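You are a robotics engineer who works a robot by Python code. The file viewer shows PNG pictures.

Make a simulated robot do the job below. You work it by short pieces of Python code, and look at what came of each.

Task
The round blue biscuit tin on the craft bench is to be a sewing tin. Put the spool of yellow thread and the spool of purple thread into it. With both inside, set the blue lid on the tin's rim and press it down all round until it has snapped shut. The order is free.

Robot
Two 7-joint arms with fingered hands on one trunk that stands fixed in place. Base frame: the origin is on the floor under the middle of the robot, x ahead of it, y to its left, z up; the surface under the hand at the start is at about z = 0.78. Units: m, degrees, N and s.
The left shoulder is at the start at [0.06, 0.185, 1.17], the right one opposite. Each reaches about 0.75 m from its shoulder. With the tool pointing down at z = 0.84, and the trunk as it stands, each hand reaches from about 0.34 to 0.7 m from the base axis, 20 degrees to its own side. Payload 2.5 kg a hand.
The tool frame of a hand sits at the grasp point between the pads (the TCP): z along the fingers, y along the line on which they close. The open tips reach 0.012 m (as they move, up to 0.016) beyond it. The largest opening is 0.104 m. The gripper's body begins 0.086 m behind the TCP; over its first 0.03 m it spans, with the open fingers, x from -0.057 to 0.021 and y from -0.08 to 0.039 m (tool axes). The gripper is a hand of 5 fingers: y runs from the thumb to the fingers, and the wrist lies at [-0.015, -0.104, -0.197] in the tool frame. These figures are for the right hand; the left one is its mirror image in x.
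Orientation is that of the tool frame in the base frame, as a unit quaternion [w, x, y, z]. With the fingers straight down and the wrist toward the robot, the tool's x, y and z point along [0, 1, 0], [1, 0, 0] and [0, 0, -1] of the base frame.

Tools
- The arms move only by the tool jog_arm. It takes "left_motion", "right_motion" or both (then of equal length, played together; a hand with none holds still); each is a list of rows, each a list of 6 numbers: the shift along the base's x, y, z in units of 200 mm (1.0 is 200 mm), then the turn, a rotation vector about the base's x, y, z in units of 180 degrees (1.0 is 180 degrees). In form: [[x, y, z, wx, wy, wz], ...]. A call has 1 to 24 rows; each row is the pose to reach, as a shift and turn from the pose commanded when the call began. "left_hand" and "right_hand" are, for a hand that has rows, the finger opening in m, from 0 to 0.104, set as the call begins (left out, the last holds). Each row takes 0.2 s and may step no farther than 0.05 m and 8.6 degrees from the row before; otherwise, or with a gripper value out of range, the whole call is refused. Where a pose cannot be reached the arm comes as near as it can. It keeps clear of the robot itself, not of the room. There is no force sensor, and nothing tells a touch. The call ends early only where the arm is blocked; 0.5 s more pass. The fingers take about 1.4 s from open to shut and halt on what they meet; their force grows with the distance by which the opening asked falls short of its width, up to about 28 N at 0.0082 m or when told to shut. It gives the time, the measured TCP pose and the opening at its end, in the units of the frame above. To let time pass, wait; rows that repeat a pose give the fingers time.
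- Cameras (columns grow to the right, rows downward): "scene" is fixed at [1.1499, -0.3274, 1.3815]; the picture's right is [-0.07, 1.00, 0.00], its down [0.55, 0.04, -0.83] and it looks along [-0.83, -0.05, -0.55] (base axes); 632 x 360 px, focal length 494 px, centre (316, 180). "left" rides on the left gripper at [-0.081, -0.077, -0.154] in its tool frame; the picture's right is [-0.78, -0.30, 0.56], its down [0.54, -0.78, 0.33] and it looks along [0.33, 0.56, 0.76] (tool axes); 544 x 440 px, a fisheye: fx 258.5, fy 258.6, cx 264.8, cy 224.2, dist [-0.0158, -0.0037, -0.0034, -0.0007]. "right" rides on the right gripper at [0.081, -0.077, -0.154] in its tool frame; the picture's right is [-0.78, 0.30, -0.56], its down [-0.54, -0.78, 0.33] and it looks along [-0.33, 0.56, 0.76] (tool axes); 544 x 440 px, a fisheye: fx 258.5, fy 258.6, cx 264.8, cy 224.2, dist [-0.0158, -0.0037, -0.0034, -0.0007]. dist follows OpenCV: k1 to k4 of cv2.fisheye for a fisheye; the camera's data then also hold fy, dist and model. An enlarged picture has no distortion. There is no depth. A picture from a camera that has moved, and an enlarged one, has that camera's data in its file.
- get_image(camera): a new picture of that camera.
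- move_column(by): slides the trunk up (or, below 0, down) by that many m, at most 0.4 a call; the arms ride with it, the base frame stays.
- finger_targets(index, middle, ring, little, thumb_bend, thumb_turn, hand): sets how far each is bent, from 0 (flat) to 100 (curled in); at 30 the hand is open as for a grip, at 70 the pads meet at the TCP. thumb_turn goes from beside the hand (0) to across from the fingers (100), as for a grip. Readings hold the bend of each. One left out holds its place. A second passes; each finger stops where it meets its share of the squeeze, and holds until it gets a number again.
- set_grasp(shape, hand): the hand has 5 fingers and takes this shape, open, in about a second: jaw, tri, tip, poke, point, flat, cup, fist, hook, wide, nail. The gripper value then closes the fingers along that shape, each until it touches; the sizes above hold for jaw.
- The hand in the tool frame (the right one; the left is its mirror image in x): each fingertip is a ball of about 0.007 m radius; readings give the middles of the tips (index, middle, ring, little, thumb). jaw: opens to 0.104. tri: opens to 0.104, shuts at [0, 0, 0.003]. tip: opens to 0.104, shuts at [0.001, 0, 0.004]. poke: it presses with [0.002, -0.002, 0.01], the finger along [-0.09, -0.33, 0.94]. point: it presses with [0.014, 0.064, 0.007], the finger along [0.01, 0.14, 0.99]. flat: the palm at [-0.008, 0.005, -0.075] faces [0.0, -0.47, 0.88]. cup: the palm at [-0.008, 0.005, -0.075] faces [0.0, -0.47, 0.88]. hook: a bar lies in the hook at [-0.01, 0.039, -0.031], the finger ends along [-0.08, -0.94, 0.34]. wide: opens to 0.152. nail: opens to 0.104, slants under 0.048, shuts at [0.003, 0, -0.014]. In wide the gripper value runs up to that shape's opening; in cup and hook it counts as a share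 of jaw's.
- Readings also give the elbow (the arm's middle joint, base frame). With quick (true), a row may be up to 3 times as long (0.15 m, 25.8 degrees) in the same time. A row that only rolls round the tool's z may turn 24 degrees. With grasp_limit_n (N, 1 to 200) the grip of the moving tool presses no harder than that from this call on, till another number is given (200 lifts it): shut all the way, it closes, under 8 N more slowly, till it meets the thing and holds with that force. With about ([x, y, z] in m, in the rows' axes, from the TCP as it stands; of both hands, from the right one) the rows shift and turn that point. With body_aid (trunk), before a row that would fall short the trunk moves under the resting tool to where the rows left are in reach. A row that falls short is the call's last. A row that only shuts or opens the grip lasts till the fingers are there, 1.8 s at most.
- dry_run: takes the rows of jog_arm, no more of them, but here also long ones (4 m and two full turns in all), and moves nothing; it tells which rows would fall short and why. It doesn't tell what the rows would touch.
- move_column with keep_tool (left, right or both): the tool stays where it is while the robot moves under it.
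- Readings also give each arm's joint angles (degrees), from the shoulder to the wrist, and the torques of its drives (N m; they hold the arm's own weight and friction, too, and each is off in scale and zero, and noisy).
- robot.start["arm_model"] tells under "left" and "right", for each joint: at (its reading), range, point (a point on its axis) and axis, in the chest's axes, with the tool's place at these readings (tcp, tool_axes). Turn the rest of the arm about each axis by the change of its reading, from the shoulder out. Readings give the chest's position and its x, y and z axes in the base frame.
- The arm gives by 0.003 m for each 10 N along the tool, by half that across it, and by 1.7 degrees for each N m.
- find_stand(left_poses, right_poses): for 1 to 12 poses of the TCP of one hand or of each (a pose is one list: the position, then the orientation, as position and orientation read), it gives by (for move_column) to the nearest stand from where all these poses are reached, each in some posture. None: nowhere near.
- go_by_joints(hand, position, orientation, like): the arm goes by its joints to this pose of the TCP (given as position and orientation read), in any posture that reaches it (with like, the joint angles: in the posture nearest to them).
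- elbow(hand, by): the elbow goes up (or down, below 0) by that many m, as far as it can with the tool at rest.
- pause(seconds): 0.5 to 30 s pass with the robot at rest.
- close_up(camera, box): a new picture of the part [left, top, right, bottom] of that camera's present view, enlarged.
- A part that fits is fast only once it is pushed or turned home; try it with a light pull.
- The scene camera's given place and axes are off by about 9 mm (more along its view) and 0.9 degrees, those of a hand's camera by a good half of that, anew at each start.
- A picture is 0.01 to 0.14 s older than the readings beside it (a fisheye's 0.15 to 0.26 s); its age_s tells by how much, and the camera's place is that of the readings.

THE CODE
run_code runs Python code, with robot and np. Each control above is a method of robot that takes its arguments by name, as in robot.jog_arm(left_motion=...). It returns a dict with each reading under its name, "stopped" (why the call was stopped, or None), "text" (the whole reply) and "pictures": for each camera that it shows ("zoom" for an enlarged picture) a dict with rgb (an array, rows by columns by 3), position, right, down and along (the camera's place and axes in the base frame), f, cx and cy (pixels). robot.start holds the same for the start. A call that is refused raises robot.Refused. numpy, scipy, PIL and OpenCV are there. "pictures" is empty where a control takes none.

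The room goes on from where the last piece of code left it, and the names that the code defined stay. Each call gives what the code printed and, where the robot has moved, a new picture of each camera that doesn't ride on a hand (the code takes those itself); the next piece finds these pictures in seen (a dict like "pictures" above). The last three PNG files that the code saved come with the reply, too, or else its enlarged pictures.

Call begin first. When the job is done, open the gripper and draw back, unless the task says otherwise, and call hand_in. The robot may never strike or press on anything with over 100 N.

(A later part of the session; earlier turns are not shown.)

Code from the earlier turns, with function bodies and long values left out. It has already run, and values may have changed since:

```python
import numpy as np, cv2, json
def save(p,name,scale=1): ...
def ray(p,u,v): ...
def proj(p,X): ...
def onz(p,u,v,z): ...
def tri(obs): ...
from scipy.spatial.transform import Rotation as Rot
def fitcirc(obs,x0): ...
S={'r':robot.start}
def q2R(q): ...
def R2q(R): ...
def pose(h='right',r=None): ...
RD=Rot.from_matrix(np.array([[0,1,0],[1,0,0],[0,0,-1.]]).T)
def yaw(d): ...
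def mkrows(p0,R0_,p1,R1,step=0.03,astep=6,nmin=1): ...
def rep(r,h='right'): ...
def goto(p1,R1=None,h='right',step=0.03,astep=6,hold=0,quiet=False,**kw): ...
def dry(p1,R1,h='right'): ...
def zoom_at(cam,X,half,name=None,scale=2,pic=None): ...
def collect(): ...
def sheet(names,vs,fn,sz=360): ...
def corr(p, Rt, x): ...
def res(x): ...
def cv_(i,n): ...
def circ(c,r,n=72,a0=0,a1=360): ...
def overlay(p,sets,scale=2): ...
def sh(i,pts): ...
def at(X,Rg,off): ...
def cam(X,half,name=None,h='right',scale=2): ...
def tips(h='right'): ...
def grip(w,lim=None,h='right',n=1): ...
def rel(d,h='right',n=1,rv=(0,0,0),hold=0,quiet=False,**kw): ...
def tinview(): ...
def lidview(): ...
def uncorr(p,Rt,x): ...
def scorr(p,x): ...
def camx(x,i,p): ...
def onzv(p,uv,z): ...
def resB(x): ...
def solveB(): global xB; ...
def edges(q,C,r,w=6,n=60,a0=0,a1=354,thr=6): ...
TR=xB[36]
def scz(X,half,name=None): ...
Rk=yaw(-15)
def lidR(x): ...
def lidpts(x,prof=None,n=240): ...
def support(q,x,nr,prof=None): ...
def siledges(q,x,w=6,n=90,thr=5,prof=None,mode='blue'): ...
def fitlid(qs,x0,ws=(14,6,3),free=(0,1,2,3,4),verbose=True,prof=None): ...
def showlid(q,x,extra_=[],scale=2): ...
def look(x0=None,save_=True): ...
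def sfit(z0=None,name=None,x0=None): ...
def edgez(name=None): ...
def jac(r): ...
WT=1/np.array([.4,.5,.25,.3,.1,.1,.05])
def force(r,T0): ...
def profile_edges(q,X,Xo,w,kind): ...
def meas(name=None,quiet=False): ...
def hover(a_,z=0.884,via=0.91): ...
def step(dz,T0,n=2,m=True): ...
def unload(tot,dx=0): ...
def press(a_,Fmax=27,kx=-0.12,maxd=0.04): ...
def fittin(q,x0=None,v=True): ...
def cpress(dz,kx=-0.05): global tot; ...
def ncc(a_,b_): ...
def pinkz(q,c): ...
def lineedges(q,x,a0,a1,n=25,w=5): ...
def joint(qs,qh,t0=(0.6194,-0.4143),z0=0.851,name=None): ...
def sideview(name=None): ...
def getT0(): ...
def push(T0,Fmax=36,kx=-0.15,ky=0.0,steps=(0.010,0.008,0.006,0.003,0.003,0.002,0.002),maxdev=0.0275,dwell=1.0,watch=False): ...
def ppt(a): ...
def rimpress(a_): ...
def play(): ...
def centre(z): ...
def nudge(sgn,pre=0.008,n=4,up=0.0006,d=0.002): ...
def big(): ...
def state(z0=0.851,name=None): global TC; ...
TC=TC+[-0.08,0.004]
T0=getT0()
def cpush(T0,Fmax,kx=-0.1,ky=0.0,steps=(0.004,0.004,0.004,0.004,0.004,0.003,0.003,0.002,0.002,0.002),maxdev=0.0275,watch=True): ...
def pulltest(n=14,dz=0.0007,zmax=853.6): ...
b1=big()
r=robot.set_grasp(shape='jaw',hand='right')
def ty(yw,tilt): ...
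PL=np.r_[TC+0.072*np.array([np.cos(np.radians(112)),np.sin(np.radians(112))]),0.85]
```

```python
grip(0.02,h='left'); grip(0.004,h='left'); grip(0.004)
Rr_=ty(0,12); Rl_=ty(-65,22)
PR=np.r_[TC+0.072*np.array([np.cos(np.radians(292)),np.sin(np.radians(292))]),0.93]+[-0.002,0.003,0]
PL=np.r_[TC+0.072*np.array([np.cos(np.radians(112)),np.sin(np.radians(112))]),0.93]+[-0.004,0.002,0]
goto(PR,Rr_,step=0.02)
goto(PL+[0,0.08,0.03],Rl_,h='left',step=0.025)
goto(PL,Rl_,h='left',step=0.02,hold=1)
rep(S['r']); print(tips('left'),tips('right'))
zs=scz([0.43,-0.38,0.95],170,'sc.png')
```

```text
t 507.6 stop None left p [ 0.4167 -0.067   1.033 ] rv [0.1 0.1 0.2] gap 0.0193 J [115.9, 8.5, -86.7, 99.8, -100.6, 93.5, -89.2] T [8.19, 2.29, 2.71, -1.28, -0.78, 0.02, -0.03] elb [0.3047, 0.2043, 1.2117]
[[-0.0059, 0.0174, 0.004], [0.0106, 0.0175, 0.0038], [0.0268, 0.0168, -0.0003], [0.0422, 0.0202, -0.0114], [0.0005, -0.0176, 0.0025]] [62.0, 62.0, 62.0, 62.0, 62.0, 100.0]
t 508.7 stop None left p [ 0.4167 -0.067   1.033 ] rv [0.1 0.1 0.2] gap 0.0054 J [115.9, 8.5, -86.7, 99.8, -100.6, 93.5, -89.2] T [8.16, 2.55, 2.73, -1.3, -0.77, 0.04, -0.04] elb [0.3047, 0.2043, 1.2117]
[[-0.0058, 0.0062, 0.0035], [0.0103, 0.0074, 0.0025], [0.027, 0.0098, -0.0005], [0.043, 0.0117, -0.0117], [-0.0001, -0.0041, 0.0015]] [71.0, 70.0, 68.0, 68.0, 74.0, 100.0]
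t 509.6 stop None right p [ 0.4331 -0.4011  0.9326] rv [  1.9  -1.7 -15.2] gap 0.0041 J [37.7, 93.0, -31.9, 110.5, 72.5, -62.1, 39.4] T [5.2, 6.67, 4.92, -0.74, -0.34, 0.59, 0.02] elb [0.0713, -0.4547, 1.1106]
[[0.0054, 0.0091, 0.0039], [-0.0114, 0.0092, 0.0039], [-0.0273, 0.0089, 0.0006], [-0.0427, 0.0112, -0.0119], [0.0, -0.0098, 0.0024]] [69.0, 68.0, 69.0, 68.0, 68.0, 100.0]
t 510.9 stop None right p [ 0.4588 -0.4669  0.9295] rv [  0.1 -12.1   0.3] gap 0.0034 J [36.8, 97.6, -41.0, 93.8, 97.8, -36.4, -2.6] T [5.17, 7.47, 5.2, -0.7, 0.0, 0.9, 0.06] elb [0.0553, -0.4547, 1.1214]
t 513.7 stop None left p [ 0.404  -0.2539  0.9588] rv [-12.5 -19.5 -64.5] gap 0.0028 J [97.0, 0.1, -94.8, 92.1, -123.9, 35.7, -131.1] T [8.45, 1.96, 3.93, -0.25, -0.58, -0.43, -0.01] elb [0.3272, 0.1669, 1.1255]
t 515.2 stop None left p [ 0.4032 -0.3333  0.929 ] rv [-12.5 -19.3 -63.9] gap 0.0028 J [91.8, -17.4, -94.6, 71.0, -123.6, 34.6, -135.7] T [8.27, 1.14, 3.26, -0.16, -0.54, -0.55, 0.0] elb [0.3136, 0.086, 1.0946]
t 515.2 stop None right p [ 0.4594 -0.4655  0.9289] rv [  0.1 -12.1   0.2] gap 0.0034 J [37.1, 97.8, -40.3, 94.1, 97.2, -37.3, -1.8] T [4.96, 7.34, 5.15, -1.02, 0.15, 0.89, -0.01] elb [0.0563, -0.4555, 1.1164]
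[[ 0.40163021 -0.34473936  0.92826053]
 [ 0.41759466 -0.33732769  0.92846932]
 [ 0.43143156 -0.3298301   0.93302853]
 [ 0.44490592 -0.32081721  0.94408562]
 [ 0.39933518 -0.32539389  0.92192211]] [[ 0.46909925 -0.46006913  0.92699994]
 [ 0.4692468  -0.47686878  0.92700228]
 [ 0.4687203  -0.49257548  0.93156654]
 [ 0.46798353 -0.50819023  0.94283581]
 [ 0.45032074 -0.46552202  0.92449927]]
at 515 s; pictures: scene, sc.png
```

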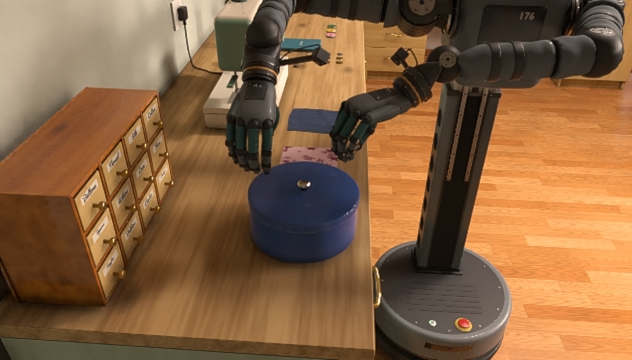

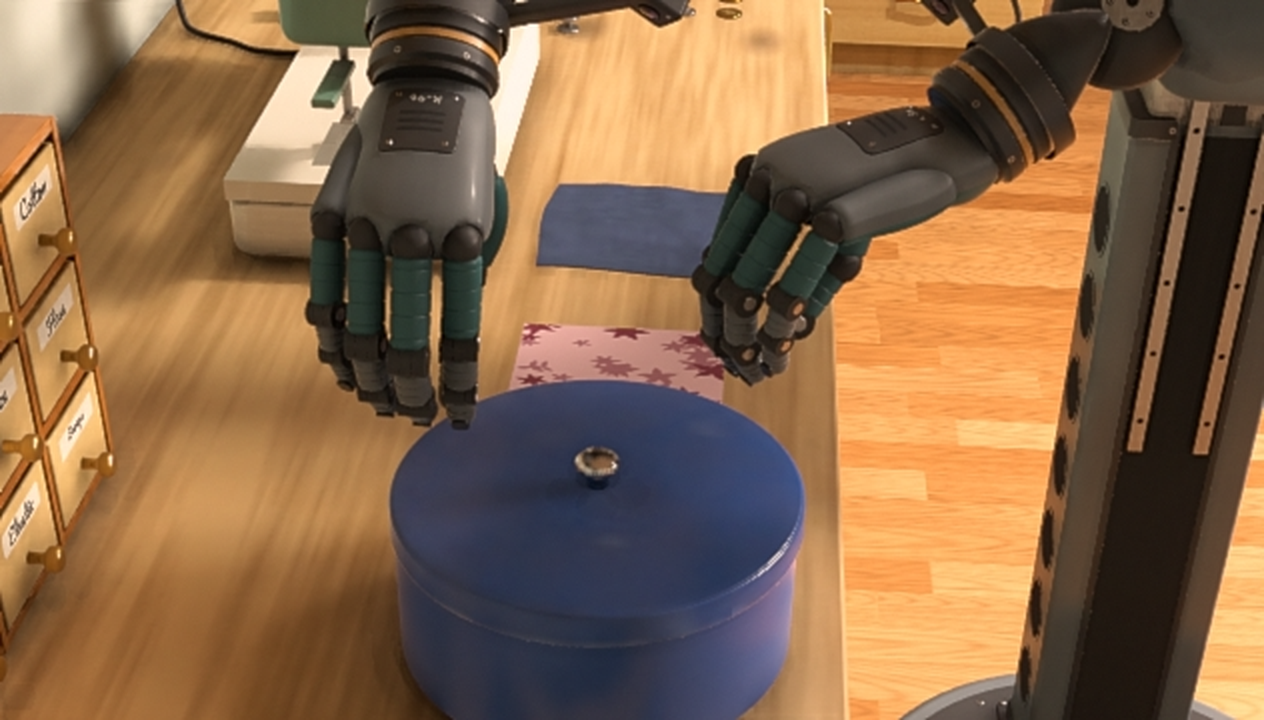

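```python
def jac(r,h='right'):
    A=robot.start['arm_model'][h]
    q=np.radians(np.array(r[h+'_joint angles'])-np.array(A['at']))
    pts=np.array(A['point']);ax=np.array(A['axis']);tcp=np.array(A['tcp'])
    for i in range(7):
        Ri=Rot.from_rotvec(ax[i]/np.linalg.norm(ax[i])*q[i])
        if i<6: pts[i+1:]=Ri.apply(pts[i+1:]-pts[i])+pts[i]; ax[i+1:]=Ri.apply(ax[i+1:])
        tcp=Ri.apply(tcp-pts[i])+pts[i]
    return np.cross(ax,tcp-pts),tcp+np.array(r['chest position'])
def force(r,T0,h='right'):
    J,_=jac(r,h); d=np.array(r[h+'_joint torques'])-T0
    return -np.linalg.lstsq(J*WT[:,None],d*WT,rcond=None)[0]
def rel2(dl,dr,n=2,hold=1):
    f=lambda d:[[float(x) for x in np.r_[np.array(d)/0.2*min(i,n)/n,0,0,0]] for i in range(1,n+1+hold)]
    r=robot.jog_arm(left_motion=f(dl),right_motion=f(dr)); S['r']=r; return r
grip(0.0,20,h='left'); grip(0.0,20)
print(jac(S['r'],'left')[1],pose('left')[0])
zl=tips('left')[:,2].min()-0.007; zr=tips('right')[:,2].min()-0.007
r=rel2([0,0,0.873-zl],[0,0,0.873-zr],n=6)
def getT2():
    a_=[];b_=[]
    for i in range(2):
        S['r']=robot.pause(seconds=0.5); a_.append(S['r']['left_joint torques']); b_.append(S['r']['right_joint torques'])
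    return np.mean(a_,0),np.mean(b_,0)
TL,TRr=getT2(); print(r['stopped'],tips('left')[:,2],tips('right')[:,2]); state()
DL=np.zeros(3);DR=np.zeros(3);FL=np.zeros(3);FR=np.zeros(3)
def step2(dzl,dzr):
    global DL,DR,FL,FR
    dl=np.r_[np.clip(FL[:2]*0.00025,-.001,.001),-dzl]; dr=np.r_[np.clip(FR[:2]*0.00025,-.001,.001),-dzr]
    r=rel2(dl,dr,n=2); DL+=dl; DR+=dr
    FL=force(r,TL,'left'); FR=force(r,TRr)
    print(np.round([DL[2],DR[2]],3),r['left_position'],np.round(FL,1),r['right_position'],np.round(FR,1),r['stopped']); state(); return r
for i in range(11):
    r=step2(0.004 if FL[2]<24 else (0.002 if FL[2]<30 else 0),0.004 if FR[2]<min(24,FL[2]+8) else (0.002 if FR[2]<min(31,FL[2]+8) else 0))
    if r['stopped'] or (FL[2]>=30 and FR[2]>=31) or max(np.hypot(*FL[:2]),np.hypot(*FR[:2]))>10: break
state(name='m.png');
```

```text
t 515.9 stop None left p [ 0.4031 -0.3335  0.929 ] rv [-12.5 -19.3 -63.9] gap 0.0002 J [91.8, -17.4, -94.6, 71.0, -123.7, 34.6, -135.6] T [8.68, 0.88, 3.28, -0.2, -0.4, -0.53, -0.04] elb [0.3124, 0.085, 1.0931]
[[-0.0058, 0.0049, 0.0047], [0.0117, 0.0041, 0.0038], [0.0271, 0.0036, -0.0001], [0.0431, 0.0062, -0.0114], [0.0004, -0.003, 0.0017]] [70.0, 71.0, 71.0, 71.0, 70.0, 100.0]
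t 516.6 stop None right p [ 0.4594 -0.4658  0.9287] rv [  0.1 -12.1   0.2] gap 0.0001 J [37.1, 97.7, -40.3, 94.1, 97.3, -37.3, -1.9] T [4.95, 7.76, 5.21, -0.84, 0.05, 0.88, 0.03] elb [0.0563, -0.4555, 1.1164]
[[0.0061, 0.0053, 0.0036], [-0.0106, 0.0041, 0.0046], [-0.027, 0.0042, 0.0006], [-0.0434, 0.0053, -0.0113], [0.0001, -0.0029, 0.0032]] [70.0, 71.0, 71.0, 71.0, 70.0, 100.0]
[ 0.39931636 -0.33008173  0.93396661] [ 0.4032 -0.3335  0.9291]
None [0.88054165 0.88108581 0.88505218 0.89646231 0.88337434] [0.88079817 0.88204867 0.8846637  0.89651175 0.88190516]
   tin [ 434.4 -402. ] rel [-0.2  0.9] z 850.6 tilt [-0.34 -0.44] pink 850.9
[-0.004 -0.004] [0.4017, -0.3327, 0.8795] [ 0.3 -0.8 -0.4] [0.4591, -0.4658, 0.8811] [ 0.2  0.  -0.3] None
   tin [ 434.4 -401.9] rel [3.  0.7] z 852.5 tilt [-0.03 -0.42] pink 850.8
[-0.008 -0.008] [0.4033, -0.3333, 0.8782] [0.7 0.9 3.3] [0.4587, -0.4655, 0.8792] [-1.  -0.6  4.2] None
   tin [ 434.5 -402. ] rel [-9.9  1.3] z 844.9 tilt [-1.06 -0.58] pink 851.0
[-0.012 -0.012] [0.4014, -0.3339, 0.8766] [ 2.2 -0.6  6.2] [0.4585, -0.4657, 0.8789] [-2.9  0.5  9.8] None
   tin [ 434.5 -402. ] rel [-0.1  0.9] z 850.3 tilt [-0.3 -0.2] pink 850.8
[-0.016 -0.016] [0.403, -0.3329, 0.8766] [ 3.3 -2.4  9.7] [0.4581, -0.466, 0.8785] [-3.5 -0.3 13.5] None
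   tin [ 434.6 -402. ] rel [-0.1  0.9] z 850.7 tilt [-0.28 -0.4 ] pink 850.9
[-0.02 -0.02] [0.4014, -0.3352, 0.8766] [ 2.3 -0.5 13.2] [0.4575, -0.466, 0.8774] [-3.7 -1.2 18.1] None
   tin [ 434.6 -402. ] rel [15.4  0.2] z 860.4 tilt [ 0.77 -0.57] pink 850.8
[-0.024 -0.024] [0.4014, -0.3352, 0.8765] [ 3.   0.1 17.5] [0.4571, -0.4672, 0.8767] [-4.9 -0.7 22.3] None
   tin [ 434.7 -402.1] rel [-5.7  1.1] z 847.3 tilt [-0.73 -0.57] pink 851.0
[-0.028 -0.028] [0.4014, -0.3351, 0.8764] [ 3.2 -1.3 21.9] [0.4568, -0.467, 0.8765] [-5.2 -1.3 26. ] None
   tin [ 434.7 -402. ] rel [-6.1  1.1] z 847.0 tilt [-0.56 -0.46] pink 850.9
[-0.032 -0.03 ] [0.4015, -0.3352, 0.8763] [ 2.3  1.7 27.9] [0.4552, -0.4644, 0.8773] [-3.2 -2.3 27.9] None
   tin [ 434.7 -402. ] rel [36.2 -0.7] z 873.6 tilt [ 2.22 -0.78] pink 850.9
[-0.034 -0.032] [0.4015, -0.3352, 0.8763] [ 2.1  0.5 29.9] [0.455, -0.4645, 0.8772] [-1.1 -0.5 29.7] None
   tin [ 434.6 -402. ] rel [-3.4  1. ] z 848.2 tilt [-0.6  -0.17] pink 850.9
[-0.036 -0.034] [0.4046, -0.3381, 0.8778] [-1.1  4.2  6. ] [0.4603, -0.4704, 0.878] [-0.9  1.1  5.6] stopped in row 3 (left hand): the arm was blocked; the commanded pose is now the measured one
   tin [ 434.9 -402.3] rel [5.1 0.7] z 853.6 tilt [ 0.09 -0.18] pink 851.0
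   tin [ 434.9 -402.4] rel [6.  0.6] z 854.4 tilt [ 0.11 -0.31] pink 851.0
at 537 s; pictures: scene, m.png
```

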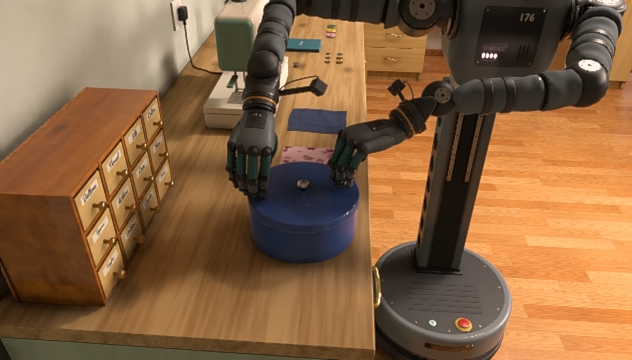

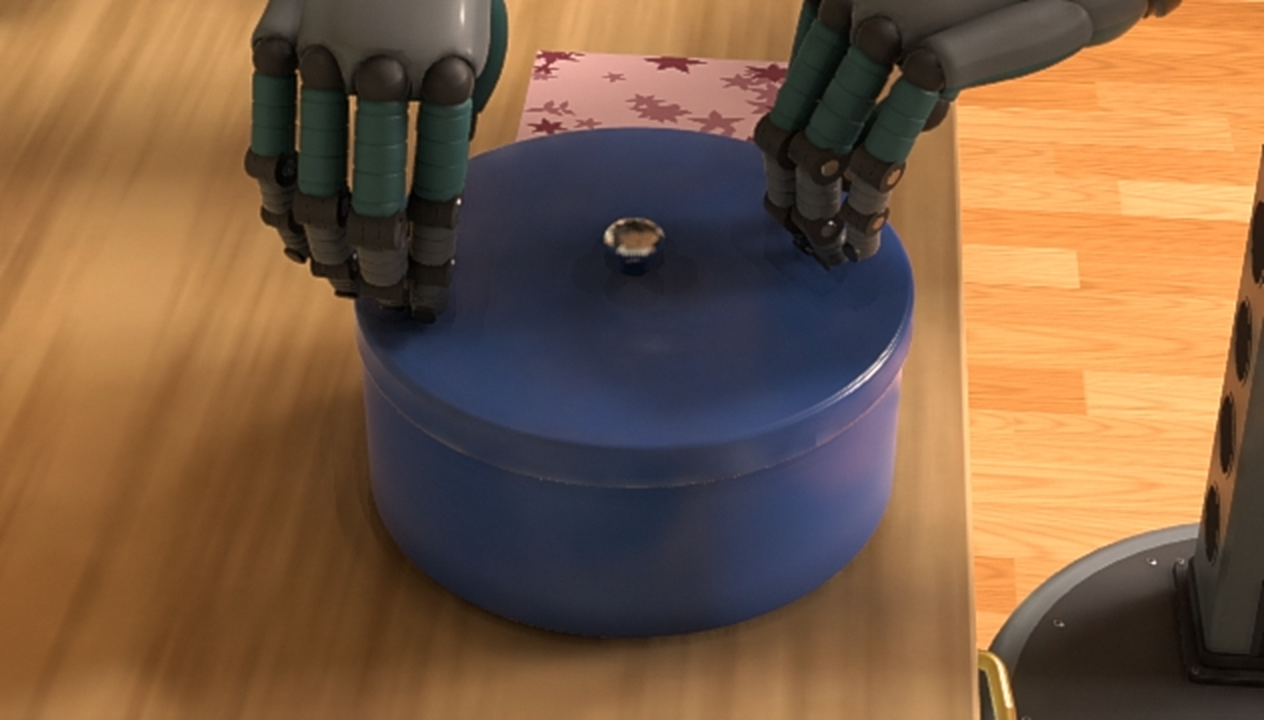

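```python
r=rel2([0,0,0.035],[0,0,0.035],n=5)
Rb=Rot.from_euler('x',25,degrees=True)*yaw(0)
tipR=np.array([0.006,0.005,0.0036])
def blockpose(gap,z=0.826): return np.array([TC[0],TC[1]-TR-0.007-gap,z])-Rb.apply(tipR)
pb=blockpose(0.012); print(pb)
goto([pb[0],pb[1]-0.004,0.915],Rb,step=0.015)
goto([pb[0],pb[1],pb[2]],Rb,step=0.012,hold=1)
pl_=np.array([TC[0]-0.0055,TC[1]+0.0045+0.026,0.8825])
goto([pl_[0],pl_[1],0.905],Rl_,h='left',step=0.012)
goto(pl_,Rl_,h='left',step=0.008,hold=1)
state(name='m.png'); print(tips('right')[0],tips('left')[:2])
zs=scz([0.43,-0.52,0.92],150,'sc.png')
```

```text
[ 0.42988591 -0.52559463  0.826727  ]
t 540.8 stop None right p [ 0.4306 -0.5293  0.9162] rv [25.3  0.   0.2] gap 0.0001 J [61.4, 72.6, -33.9, 36.5, 103.3, -84.8, -32.5] T [6.72, 4.96, 2.5, 1.61, 0.7, 0.36, 0.0] elb [0.1487, -0.4399, 1.0558]
t 543.6 stop None right p [ 0.4294 -0.5239  0.8264] rv [24.8  0.   0.1] gap 0.0001 J [43.3, 69.7, -29.4, 35.7, 111.3, -74.5, -40.5] T [6.29, 8.23, 2.94, 1.01, 0.78, 0.21, 0.01] elb [0.1448, -0.4359, 1.0215]
t 545.0 stop None left p [ 0.4145 -0.3499  0.9078] rv [-13.4 -20.8 -64.4] gap 0.0002 J [84.5, -21.3, -92.4, 62.1, -125.7, 31.7, -143.5] T [8.81, -0.17, 3.08, 0.4, -0.41, -0.57, -0.03] elb [0.3017, 0.0676, 1.0596]
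t 545.3 stop None left p [ 0.4147 -0.3498  0.9078] rv [-13.3 -20.8 -64.4] gap 0.0002 J [84.5, -21.3, -92.4, 62.1, -125.7, 31.7, -143.5] T [8.79, -0.54, 3.06, 0.12, -0.29, -0.62, -0.05] elb [0.306, 0.0662, 1.0617]
   tin [ 434.7 -402.3] rel [1.5 0.9] z 851.4 tilt [-0.06 -0.16] pink 851.0
[ 0.43709171 -0.51980226  0.8222741 ] [[ 0.4085564  -0.35127715  0.90758982]
 [ 0.42804177 -0.35081657  0.90692029]]
at 545 s; pictures: scene, m.png, sc.png
```

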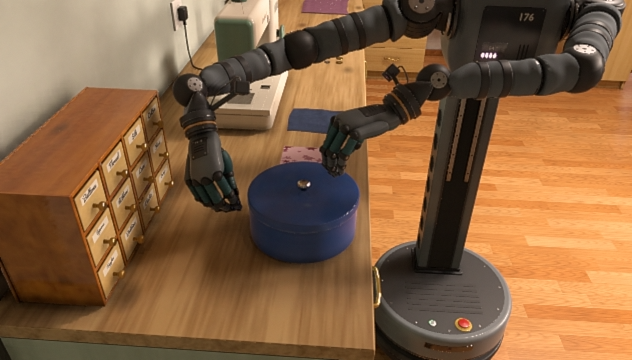

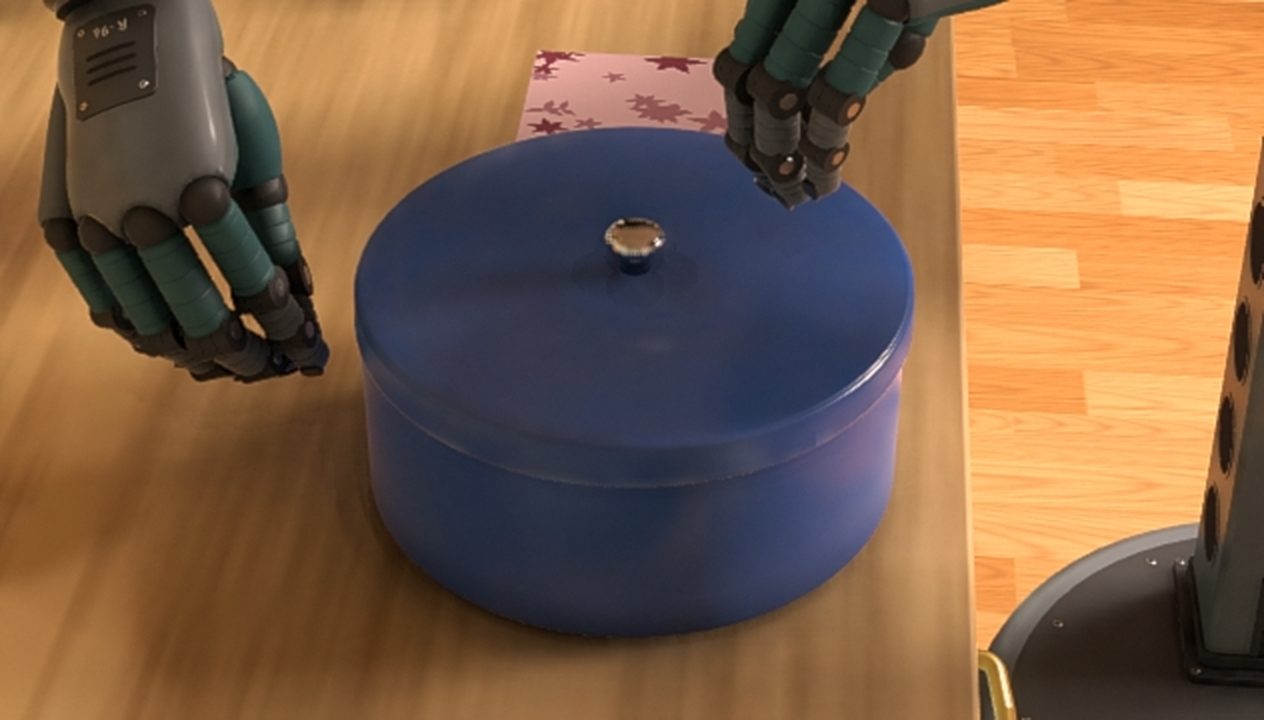

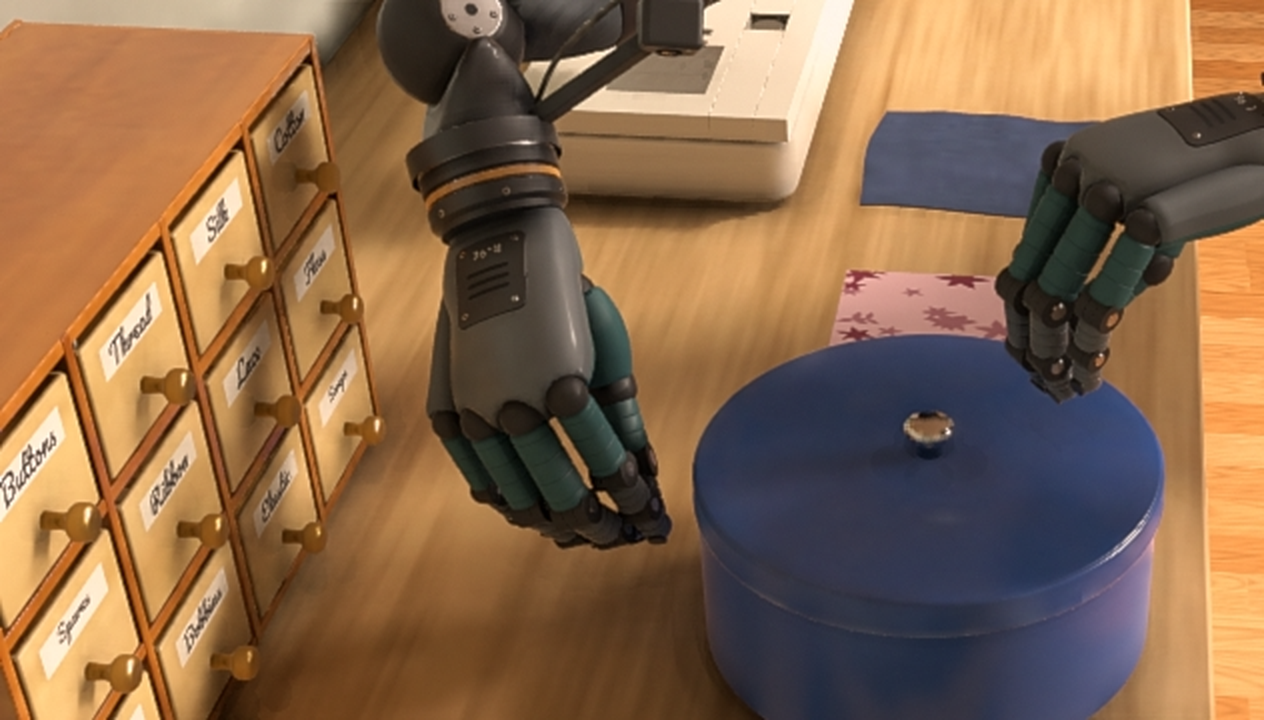

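```python
print(S['r']['text'][-400:])
rel([-0.005,0.05,0.015],h='left',n=4,left_hand=0.02,hold=3)
grip(0.008,h='left')
Rl2=ty(-70,45)
tl=np.mean(S['r']['left_fingertips'][:2],0)
dirn=np.array([np.cos(np.radians(95)),np.sin(np.radians(95))])
def lpose(gap): return np.r_[TC+dirn*(0.0997+0.007+gap),0.859]-Rl2.apply(tl)
p0,Ra=pose('left'); print(lpose(-0.01),robot.dry_run(left_motion=mkrows(p0,Ra,lpose(-0.01),Rl2,0.03,6))['text'][:500])
```

```text
14]]
right_joint angles: [43.3, 69.6, -29.4, 35.6, 111.3, -74.5, -40.5]
right_joint torques: [6.49, 7.93, 3.08, 1.28, 0.78, 0.19, -0.01]
right_elbow: [0.1448, -0.4359, 1.0215]
left joints allow a turn about the tool's z of: [0.0, 0.0]
trunk travel left (down, up): [-0.641, 0.209]
chest position: [0.0039, -0.0038, 1.0864]
chest axes: [[1.0, 0.0, -0.0035], [0.0, 1.0, 0.0038], [0.0035, -0.0038, 1.0]]
t 547.4 stop None left p [ 0.4096 -0.3011  0.9222] rv [-13.3 -20.8 -64.4] gap 0.0205 J [86.3, -9.2, -90.9, 79.7, -130.1, 36.2, -137.2] T [9.03, -1.23, 3.39, 0.29, -0.39, -0.63, -0.07] elb [0.3229, 0.1231, 1.0692]
t 548.5 stop None left p [ 0.4092 -0.3013  0.9222] rv [-13.3 -20.8 -64.4] gap 0.0081 J [86.2, -9.2, -90.9, 79.8, -130.1, 36.2, -137.1] T [8.9, -0.28, 3.56, 0.26, -0.46, -0.55, -0.06] elb [0.3229, 0.1231, 1.0692]
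[[-0.0058, 0.0107, 0.004], [0.0115, 0.0103, 0.004], [0.0272, 0.0102, 0.0004], [0.0429, 0.0131, -0.0123], [-0.0001, -0.0099, 0.0017]] [69.0, 68.0, 67.0, 67.0, 67.0, 100.0]
[ 0.42004934 -0.29730379  0.85440381] every row is in reach
left fingertips at the last pose, as now bent (base frame): [[0.418, -0.308, 0.859], [0.434, -0.303, 0.86], [0.448, -0.295, 0.862], [0.461, -0.283, 0.872], [0.418, -0.292, 0.846]]
at 549 s; pictures: scene
```

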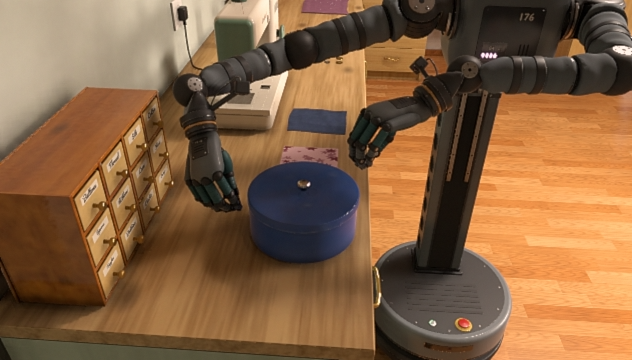

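```python
goto(lpose(0.025)+[0,0,0.05],Rl2,h='left',step=0.015,astep=5)
goto(lpose(0.025),Rl2,h='left',step=0.012)
goto(lpose(0.007),Rl2,h='left',step=0.006,hold=1)
rel([0,0.008,0],n=3,hold=1)
TL,TRr=getT2(); state()
def yrel(q):
    # lid and tin side outlines on the two picture sides
    return None
def squeeze(nmax=12,Fm=4.0):
    tot=0
    for i in range(nmax):
        r=rel2(np.r_[-dirn*0.0015,0],[0,0.0006,0],n=2); tot+=1
        FL=force(r,TL,'left'); FR=force(r,TRr)
        print(r['left_position'],np.round(FL,1),r['right_position'],np.round(FR,1),end=''); state()
        if r['stopped'] or (FL[1]>Fm and FR[1]<-Fm*0.6) or FL[1]>7: break
    return tot
n_=squeeze(); state(name='m.png');
```

```text
t 550.2 stop None left p [ 0.4164 -0.2629  0.9045] rv [-27.5 -38.9 -66.1] gap 0.0092 J [60.4, 6.3, -80.5, 91.1, -157.8, 17.4, -141.3] T [8.69, -3.59, 3.21, 1.96, -0.22, -0.66, -0.02] elb [0.2967, 0.194, 0.9533]
t 551.5 stop None left p [ 0.4158 -0.2617  0.8549] rv [-27.5 -38.9 -66.1] gap 0.0092 J [53.0, 5.4, -80.2, 85.3, -158.8, 11.5, -147.9] T [7.73, -4.64, 2.78, 2.04, -0.2, -0.77, -0.05] elb [0.2761, 0.1911, 0.9252]
t 552.6 stop None left p [ 0.4207 -0.2802  0.8544] rv [-27.5 -39.5 -66. ] gap 0.0092 J [53.2, 1.3, -80.2, 80.3, -159.3, 10.2, -148.2] T [8.3, -4.28, 2.95, 2.58, -0.16, -0.69, -0.04] elb [0.2789, 0.1729, 0.9249]
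t 554.1 stop None right p [ 0.4288 -0.5167  0.8267] rv [24.8  0.  -0.1] gap 0.0001 J [38.5, 71.4, -28.2, 40.8, 113.7, -72.0, -38.2] T [6.2, 8.38, 3.49, 0.8, 0.78, 0.18, -0.04] elb [0.1312, -0.4402, 1.0204]
   tin [ 434.6 -402.2] rel [-0.4  0.4] z 850.4 tilt [ 0.13 -0.38] pink 850.9
[0.4209, -0.281, 0.8524] [ 0.1 -0.7 -0.1] [0.4287, -0.5168, 0.8267] [-0.3 -0.3  0.4]   tin [ 434.6 -402.2] rel [-0.6  0.3] z 850.3 tilt [ 0.07 -0.44] pink 851.0
[0.4208, -0.2824, 0.854] [ 0.2 -0.4  0.1] [0.4287, -0.5168, 0.8267] [-0.3 -0.2  0.4]   tin [ 434.7 -402.2] rel [-0.8  0.4] z 850.2 tilt [ 0.09 -0.42] pink 851.0
[0.4211, -0.2832, 0.8552] [-1.5  5.4  1.2] [0.4276, -0.5159, 0.826] [-0.  -0.2  0.3]   tin [ 434.6 -402.2] rel [-0.6  0.3] z 850.4 tilt [ 0.1 -0.5] pink 850.9
[0.4209, -0.2849, 0.8544] [-1.1  4.8  0.7] [0.4285, -0.5161, 0.8261] [-0.1 -0.1 -0. ]   tin [ 434.5 -404. ] rel [-1.4  0.4] z 850.0 tilt [ 0.01 -0.44] pink 851.1
[0.4211, -0.2862, 0.8543] [-2.9  8.1  1. ] [0.4285, -0.5161, 0.8262] [-0.4 -0.2  0.3]   tin [ 435.1 -406.2] rel [-1.1  0.4] z 850.2 tilt [-0.02 -0.53] pink 851.0
   tin [ 435.  -406.2] rel [-1.   0.3] z 850.2 tilt [ 0.06 -0.54] pink 851.0
at 559 s; pictures: scene, m.png
```

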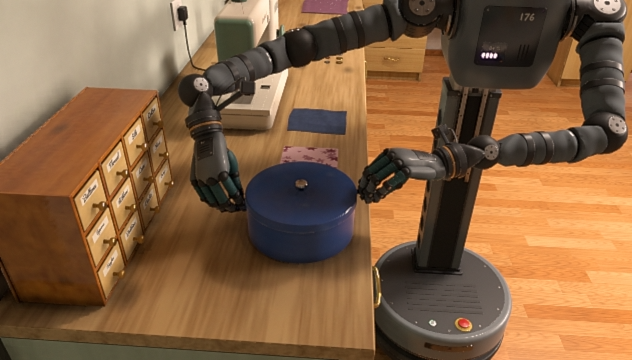

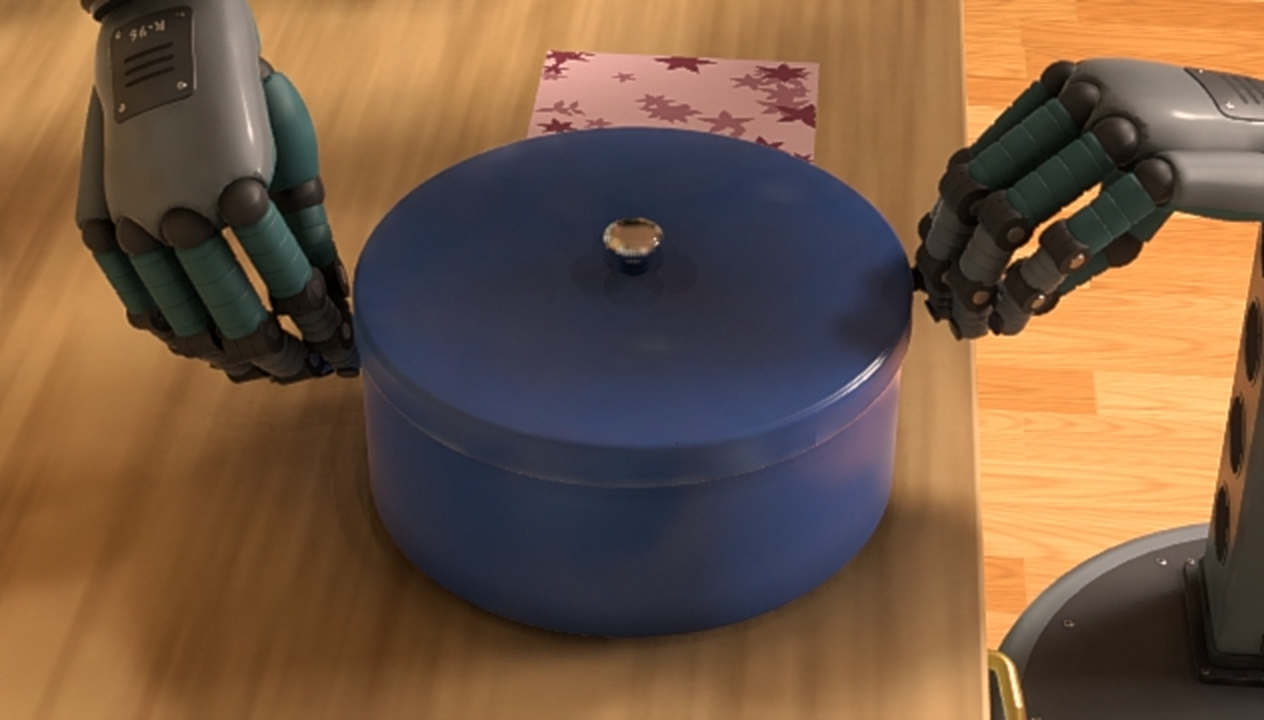

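```python
def yfix(q,t):
    l,_=fitlid([q],[t[0],t[1],0.8508,np.radians(-.25),np.radians(-.25)],verbose=False,free=(0,1),ws=(6,3)); return np.round((l[:2]-t[:2])*1000,2)
for i in range(7):
    r=rel2(np.r_[-dirn*0.001,0],[0,0.001,0],n=2); n_+=1
    FL=force(r,TL,'left'); FR=force(r,TRr)
    print(r['left_position'],np.round(FL,1),r['right_position'],np.round(FR,1),end=''); l,t,q=state(); print('      fixed',yfix(q,t))
    if r['stopped'] or FR[1]<-3.0: break
save(q,'m0.png',2)
r=rel2(np.r_[dirn*0.04,0],[0,-0.015,0],n=6)
rel([0,0,0.09],n=5)
for i in range(2):
    l,t,q=state(name='m.png'); print('      fixed',yfix(q,t))
```

```text
[0.4209, -0.2871, 0.8529] [-1.9  6.1  1.9] [0.4294, -0.5127, 0.826] [-0.2 -0.   0.4]   tin [ 435.2 -407. ] rel [-0.8  0.5] z 850.3 tilt [-0.06 -0.46] pink 851.0
      fixed [0.41 0.71]
[0.4223, -0.2881, 0.8553] [-2.2  7.3  2.4] [0.4286, -0.5117, 0.8255] [ 0.5 -0.7 -0.1]   tin [ 435.2 -407. ] rel [-1.3  0.4] z 850.1 tilt [-0.05 -0.53] pink 851.0
      fixed [0.43 0.73]
[0.421, -0.2895, 0.8557] [-3.9 12.3  3.4] [0.4296, -0.5111, 0.8273] [ 0.3 -2.2 -0.4]   tin [ 435.3 -407.1] rel [-2.1  0.4] z 849.7 tilt [-0.02 -0.58] pink 851.0
      fixed [0.4  0.76]
[0.4217, -0.288, 0.8547] [-3.1 14.   3.7] [0.4299, -0.511, 0.8271] [-0.2 -5.2  0.5]   tin [ 435.3 -407.2] rel [-2.6  0.3] z 849.4 tilt [-0.13 -0.61] pink 851.1
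      fixed [0.34 0.72]
t 565.4 stop None right p [ 0.4277 -0.5257  0.9163] rv [24.8  0.2 -0.1] gap 0.0001 J [55.7, 74.1, -29.1, 41.4, 103.4, -83.8, -30.0] T [6.04, 6.39, 3.34, 1.34, 0.78, 0.26, -0.06] elb [0.1403, -0.441, 1.052]
   tin [ 435.2 -407. ] rel [-0.  -0.7] z 850.9 tilt [-0.09 -0.59] pink 851.0
      fixed [ 0.45 -0.63]
   tin [ 435.1 -406.9] rel [ 0.3 -0.7] z 851.0 tilt [-0.09 -0.58] pink 850.9
      fixed [ 0.5  -0.66]
at 565 s; pictures: scene, m0.png, m.png
```

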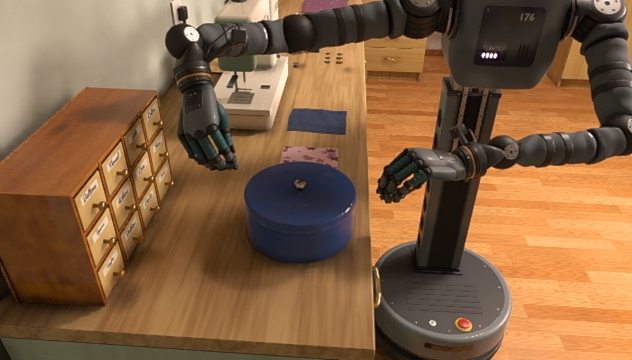

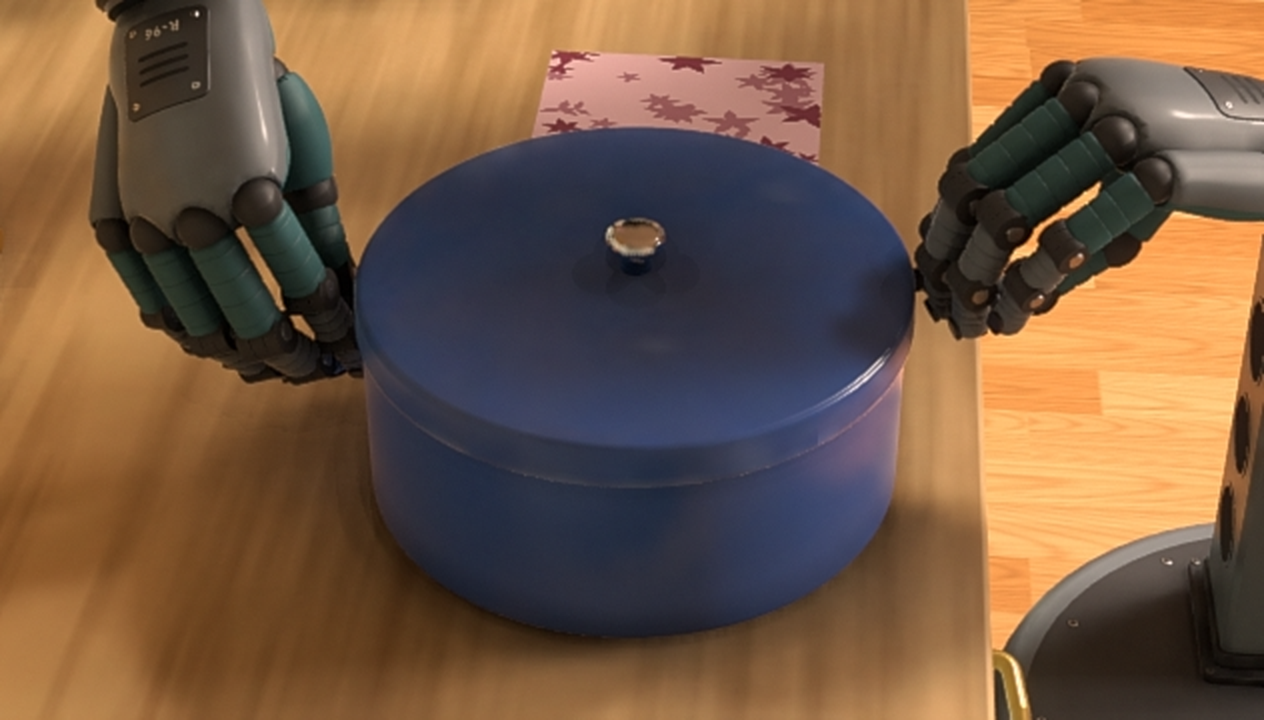

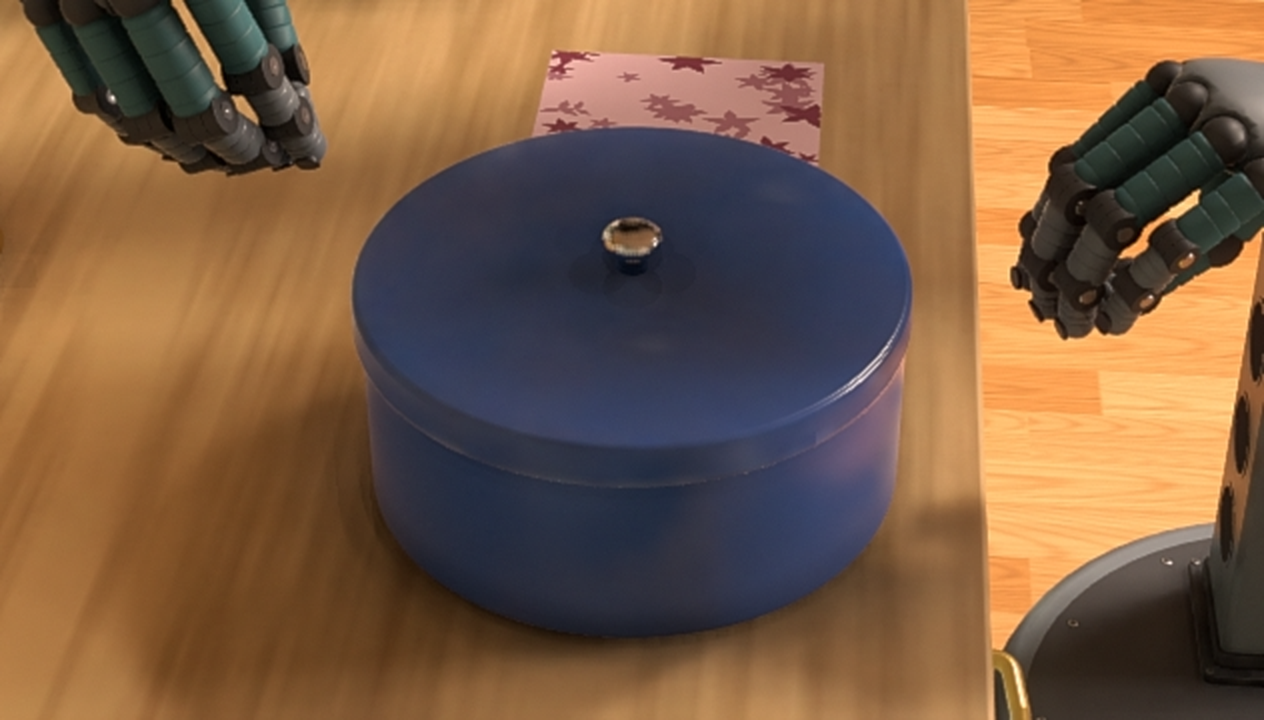

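```python
goto([0.41,-0.22,0.95],Rl_,h='left',step=0.02,astep=5,left_hand=0.004)
def takeknob(z=0.8815,lim=14):
    c0=pose()[0]
    if c0[2]<0.915: goto([c0[0],c0[1],0.925],pose()[1],quiet=True)
    r=robot.set_grasp(shape='tri',hand='right'); S['r']=r
    P=np.array([TC[0],TC[1],z])
    goto(P+[0,0,0.045],Rk,right_hand=0.04,step=0.02,hold=3,quiet=True)
    goto(P+[0,0,0.018],Rk,step=0.01,hold=1,quiet=True); S['r']=robot.pause(seconds=0.5)
    rel(P-pose()[0],n=5,hold=1,quiet=True); T0=getT0(); print(pose()[0]); state()
    r=robot.jog_arm(right_motion=[[0]*6],right_hand=0.0,grasp_limit_n=lim); S['r']=r; print('grip',r['right_finger_gap'],np.round(force(r,T0),1))
    S['r']=robot.pause(seconds=0.5); print(np.round(force(S['r'],T0),1)); state()
    return T0
T0=takeknob()
rel([0,0,0.002],n=2,hold=1,quiet=True); l,t,q=state(0.853); print(yfix(q,t))
```

```text
t 567.0 stop None left p [ 0.4079 -0.2185  0.948 ] rv [-12.5 -19.2 -64.5] gap 0.0041 J [84.2, 6.7, -81.9, 97.7, -125.0, 46.0, -144.4] T [8.95, -1.01, 3.63, 0.23, -0.4, -0.64, -0.08] elb [0.3267, 0.1964, 1.0609]
[ 0.4341 -0.4082  0.8813]
   tin [ 435.2 -406.8] rel [ 0.9 -0.7] z 851.1 tilt [-0.15 -0.33] pink 850.9
grip 0.0144 [-0.5 -0.2  0.2]
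[ 0.1  0.4 -0.6]
   tin [ 435.1 -406.9] rel [ 1.1 -0.4] z 852.8 tilt [-0.34 -1.15] pink 854.3
   tin [ 435.2 -406.9] rel [ 1.5 -0.6] z 854.3 tilt [-0.58 -0.94] pink 854.8
[-3.45 -1.08]
at 579 s; pictures: scene, 953_zoom.png, 956_zoom.png, 958_zoom.png
```

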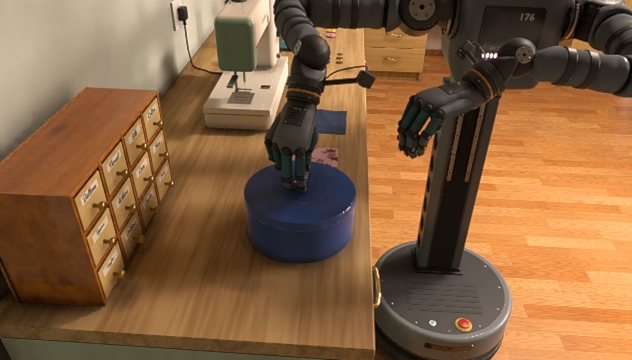

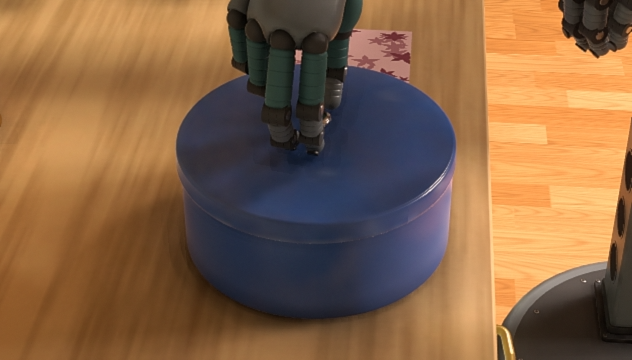

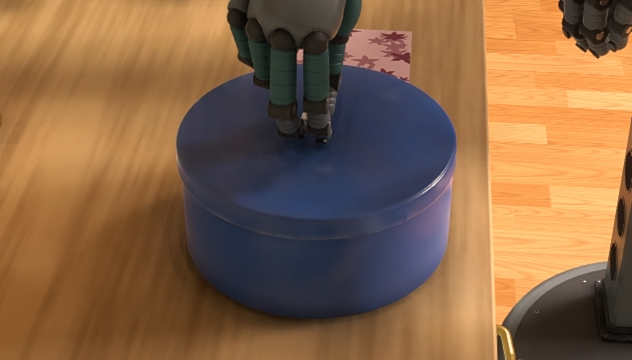

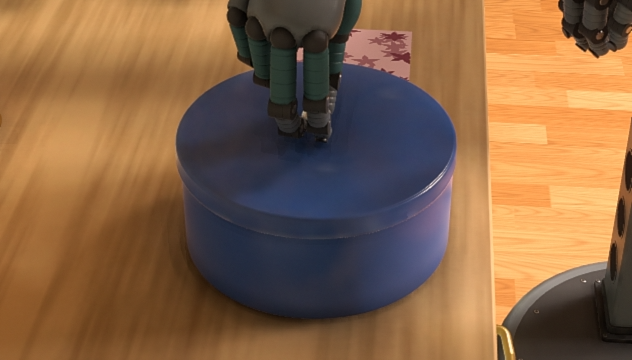

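```python
rel([0,0.0008,-0.0005],rv=(0.35,0.7,0),n=2,hold=1,quiet=True); T0=getT0(); state(0.853)
def quick_state():
    q=big(); t=fittin(q,[TC[0],TC[1],0.781,0,0],v=False)
    l,_=fitlid([q],[t[0]+.0005,t[1],0.852,0,0],verbose=False,free=(1,2,3,4),ws=(8,3)); return t,l,851+pinkz(q,t)
def cycle(Fp):
    z=0
    for i in range(30):
        dz=0.001 if Fp<3 else 0.003
        F=force(S['r'],T0)
        r=rel([float(np.clip(F[0]*0.0002,-.0006,.0006)) if F[2]>5 else 0,0,-dz],n=1,hold=1,quiet=True); z-=dz; F=force(r,T0)
        if F[2]>Fp or r['stopped']: break
    S['r']=robot.pause(seconds=0.8); print('pressed',np.round(force(S['r'],T0),1),round(z,4),r['stopped'])
    while force(S['r'],T0)[2]>7:
        F=force(S['r'],T0); rel([float(np.clip(F[0]*0.0002,-.0006,.0006)),0,0.002],n=1,hold=1,quiet=True); z+=0.002
    for i in range(20):
        r=rel([0,0,0.0005],n=1,hold=1,quiet=True); z+=0.0005
        t,l,pk=quick_state()
        print(round(z*1000,1),'F',np.round(force(r,T0),1),'tin',np.round(t[:2]*1000,1),'lid z',round(l[2]*1000,1),'y',round((l[1]-t[1])*1000,1),'pink',round(pk,1))
        if l[2]>0.8535: break
cycle(1.0); cycle(29)
```

```text
tin [ 435.2 -406.9] rel [ 0.6 -0.6] z 853.5 tilt [-0.79 -0.49] pink 853.5
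pressed [ 0.   0.  -0.1] -0.001 None
-0.5 F [ 0.2 -0.2  0.3] tin [ 435.1 -406.8] lid z 852.9 y -0.7 pink 853.1
0.0 F [ 0.1 -0.2  0.3] tin [ 435.2 -406.9] lid z 853.0 y -0.7 pink 853.5
0.5 F [ 0.2  0.  -0.3] tin [ 435.2 -406.9] lid z 854.0 y -0.6 pink 853.9
pressed [-3.3  0.8 31. ] -0.024 None
-7.5 F [2.4 0.3 6.3] tin [ 435.1 -406.9] lid z 850.9 y -0.6 pink 850.7
-7.0 F [2.3 0.2 4.7] tin [ 435.1 -406.9] lid z 851.1 y -0.6 pink 851.1
-6.5 F [2.1 0.2 4.6] tin [ 435.  -406.9] lid z 851.1 y -0.6 pink 851.0
-6.0 F [1.8 0.5 3.6] tin [ 435.1 -407. ] lid z 851.1 y -0.5 pink 851.1
-5.5 F [1.5 0.3 4.2] tin [ 435.1 -407. ] lid z 851.2 y -0.5 pink 851.1
-5.0 F [1.3 0.2 4.4] tin [ 435.1 -407. ] lid z 851.2 y -0.6 pink 851.2
-4.5 F [3.  0.5 3.1] tin [ 435.1 -407. ] lid z 851.1 y -0.1 pink 851.3
-4.0 F [2.9 0.6 3.1] tin [ 435.1 -407. ] lid z 851.1 y 0.0 pink 851.3
-3.5 F [3.4 0.2 1.2] tin [ 435. -407.] lid z 851.3 y 0.0 pink 851.3
-3.0 F [3.4 0.3 0.6] tin [ 435. -407.] lid z 851.3 y 0.1 pink 851.4
-2.5 F [2.9 0.3 0.4] tin [ 434.7 -407. ] lid z 852.6 y 0.0 pink 851.5
-2.0 F [2.3 0.4 0. ] tin [ 434.7 -407. ] lid z 852.1 y 0.0 pink 851.6
-1.5 F [ 0.7 -0.  -0.2] tin [ 434.7 -407. ] lid z 852.9 y -0.1 pink 852.0
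-1.0 F [-0.  -0.1  0.3] tin [ 434.6 -407. ] lid z 853.3 y -0.4 pink 852.0
-0.5 F [ 1.  -0.   0.5] tin [ 434.7 -407. ] lid z 853.8 y 0.1 pink 852.5
at 601 s; pictures: scene, 1014_zoom.png, 1016_zoom.png, 1018_zoom.png
```

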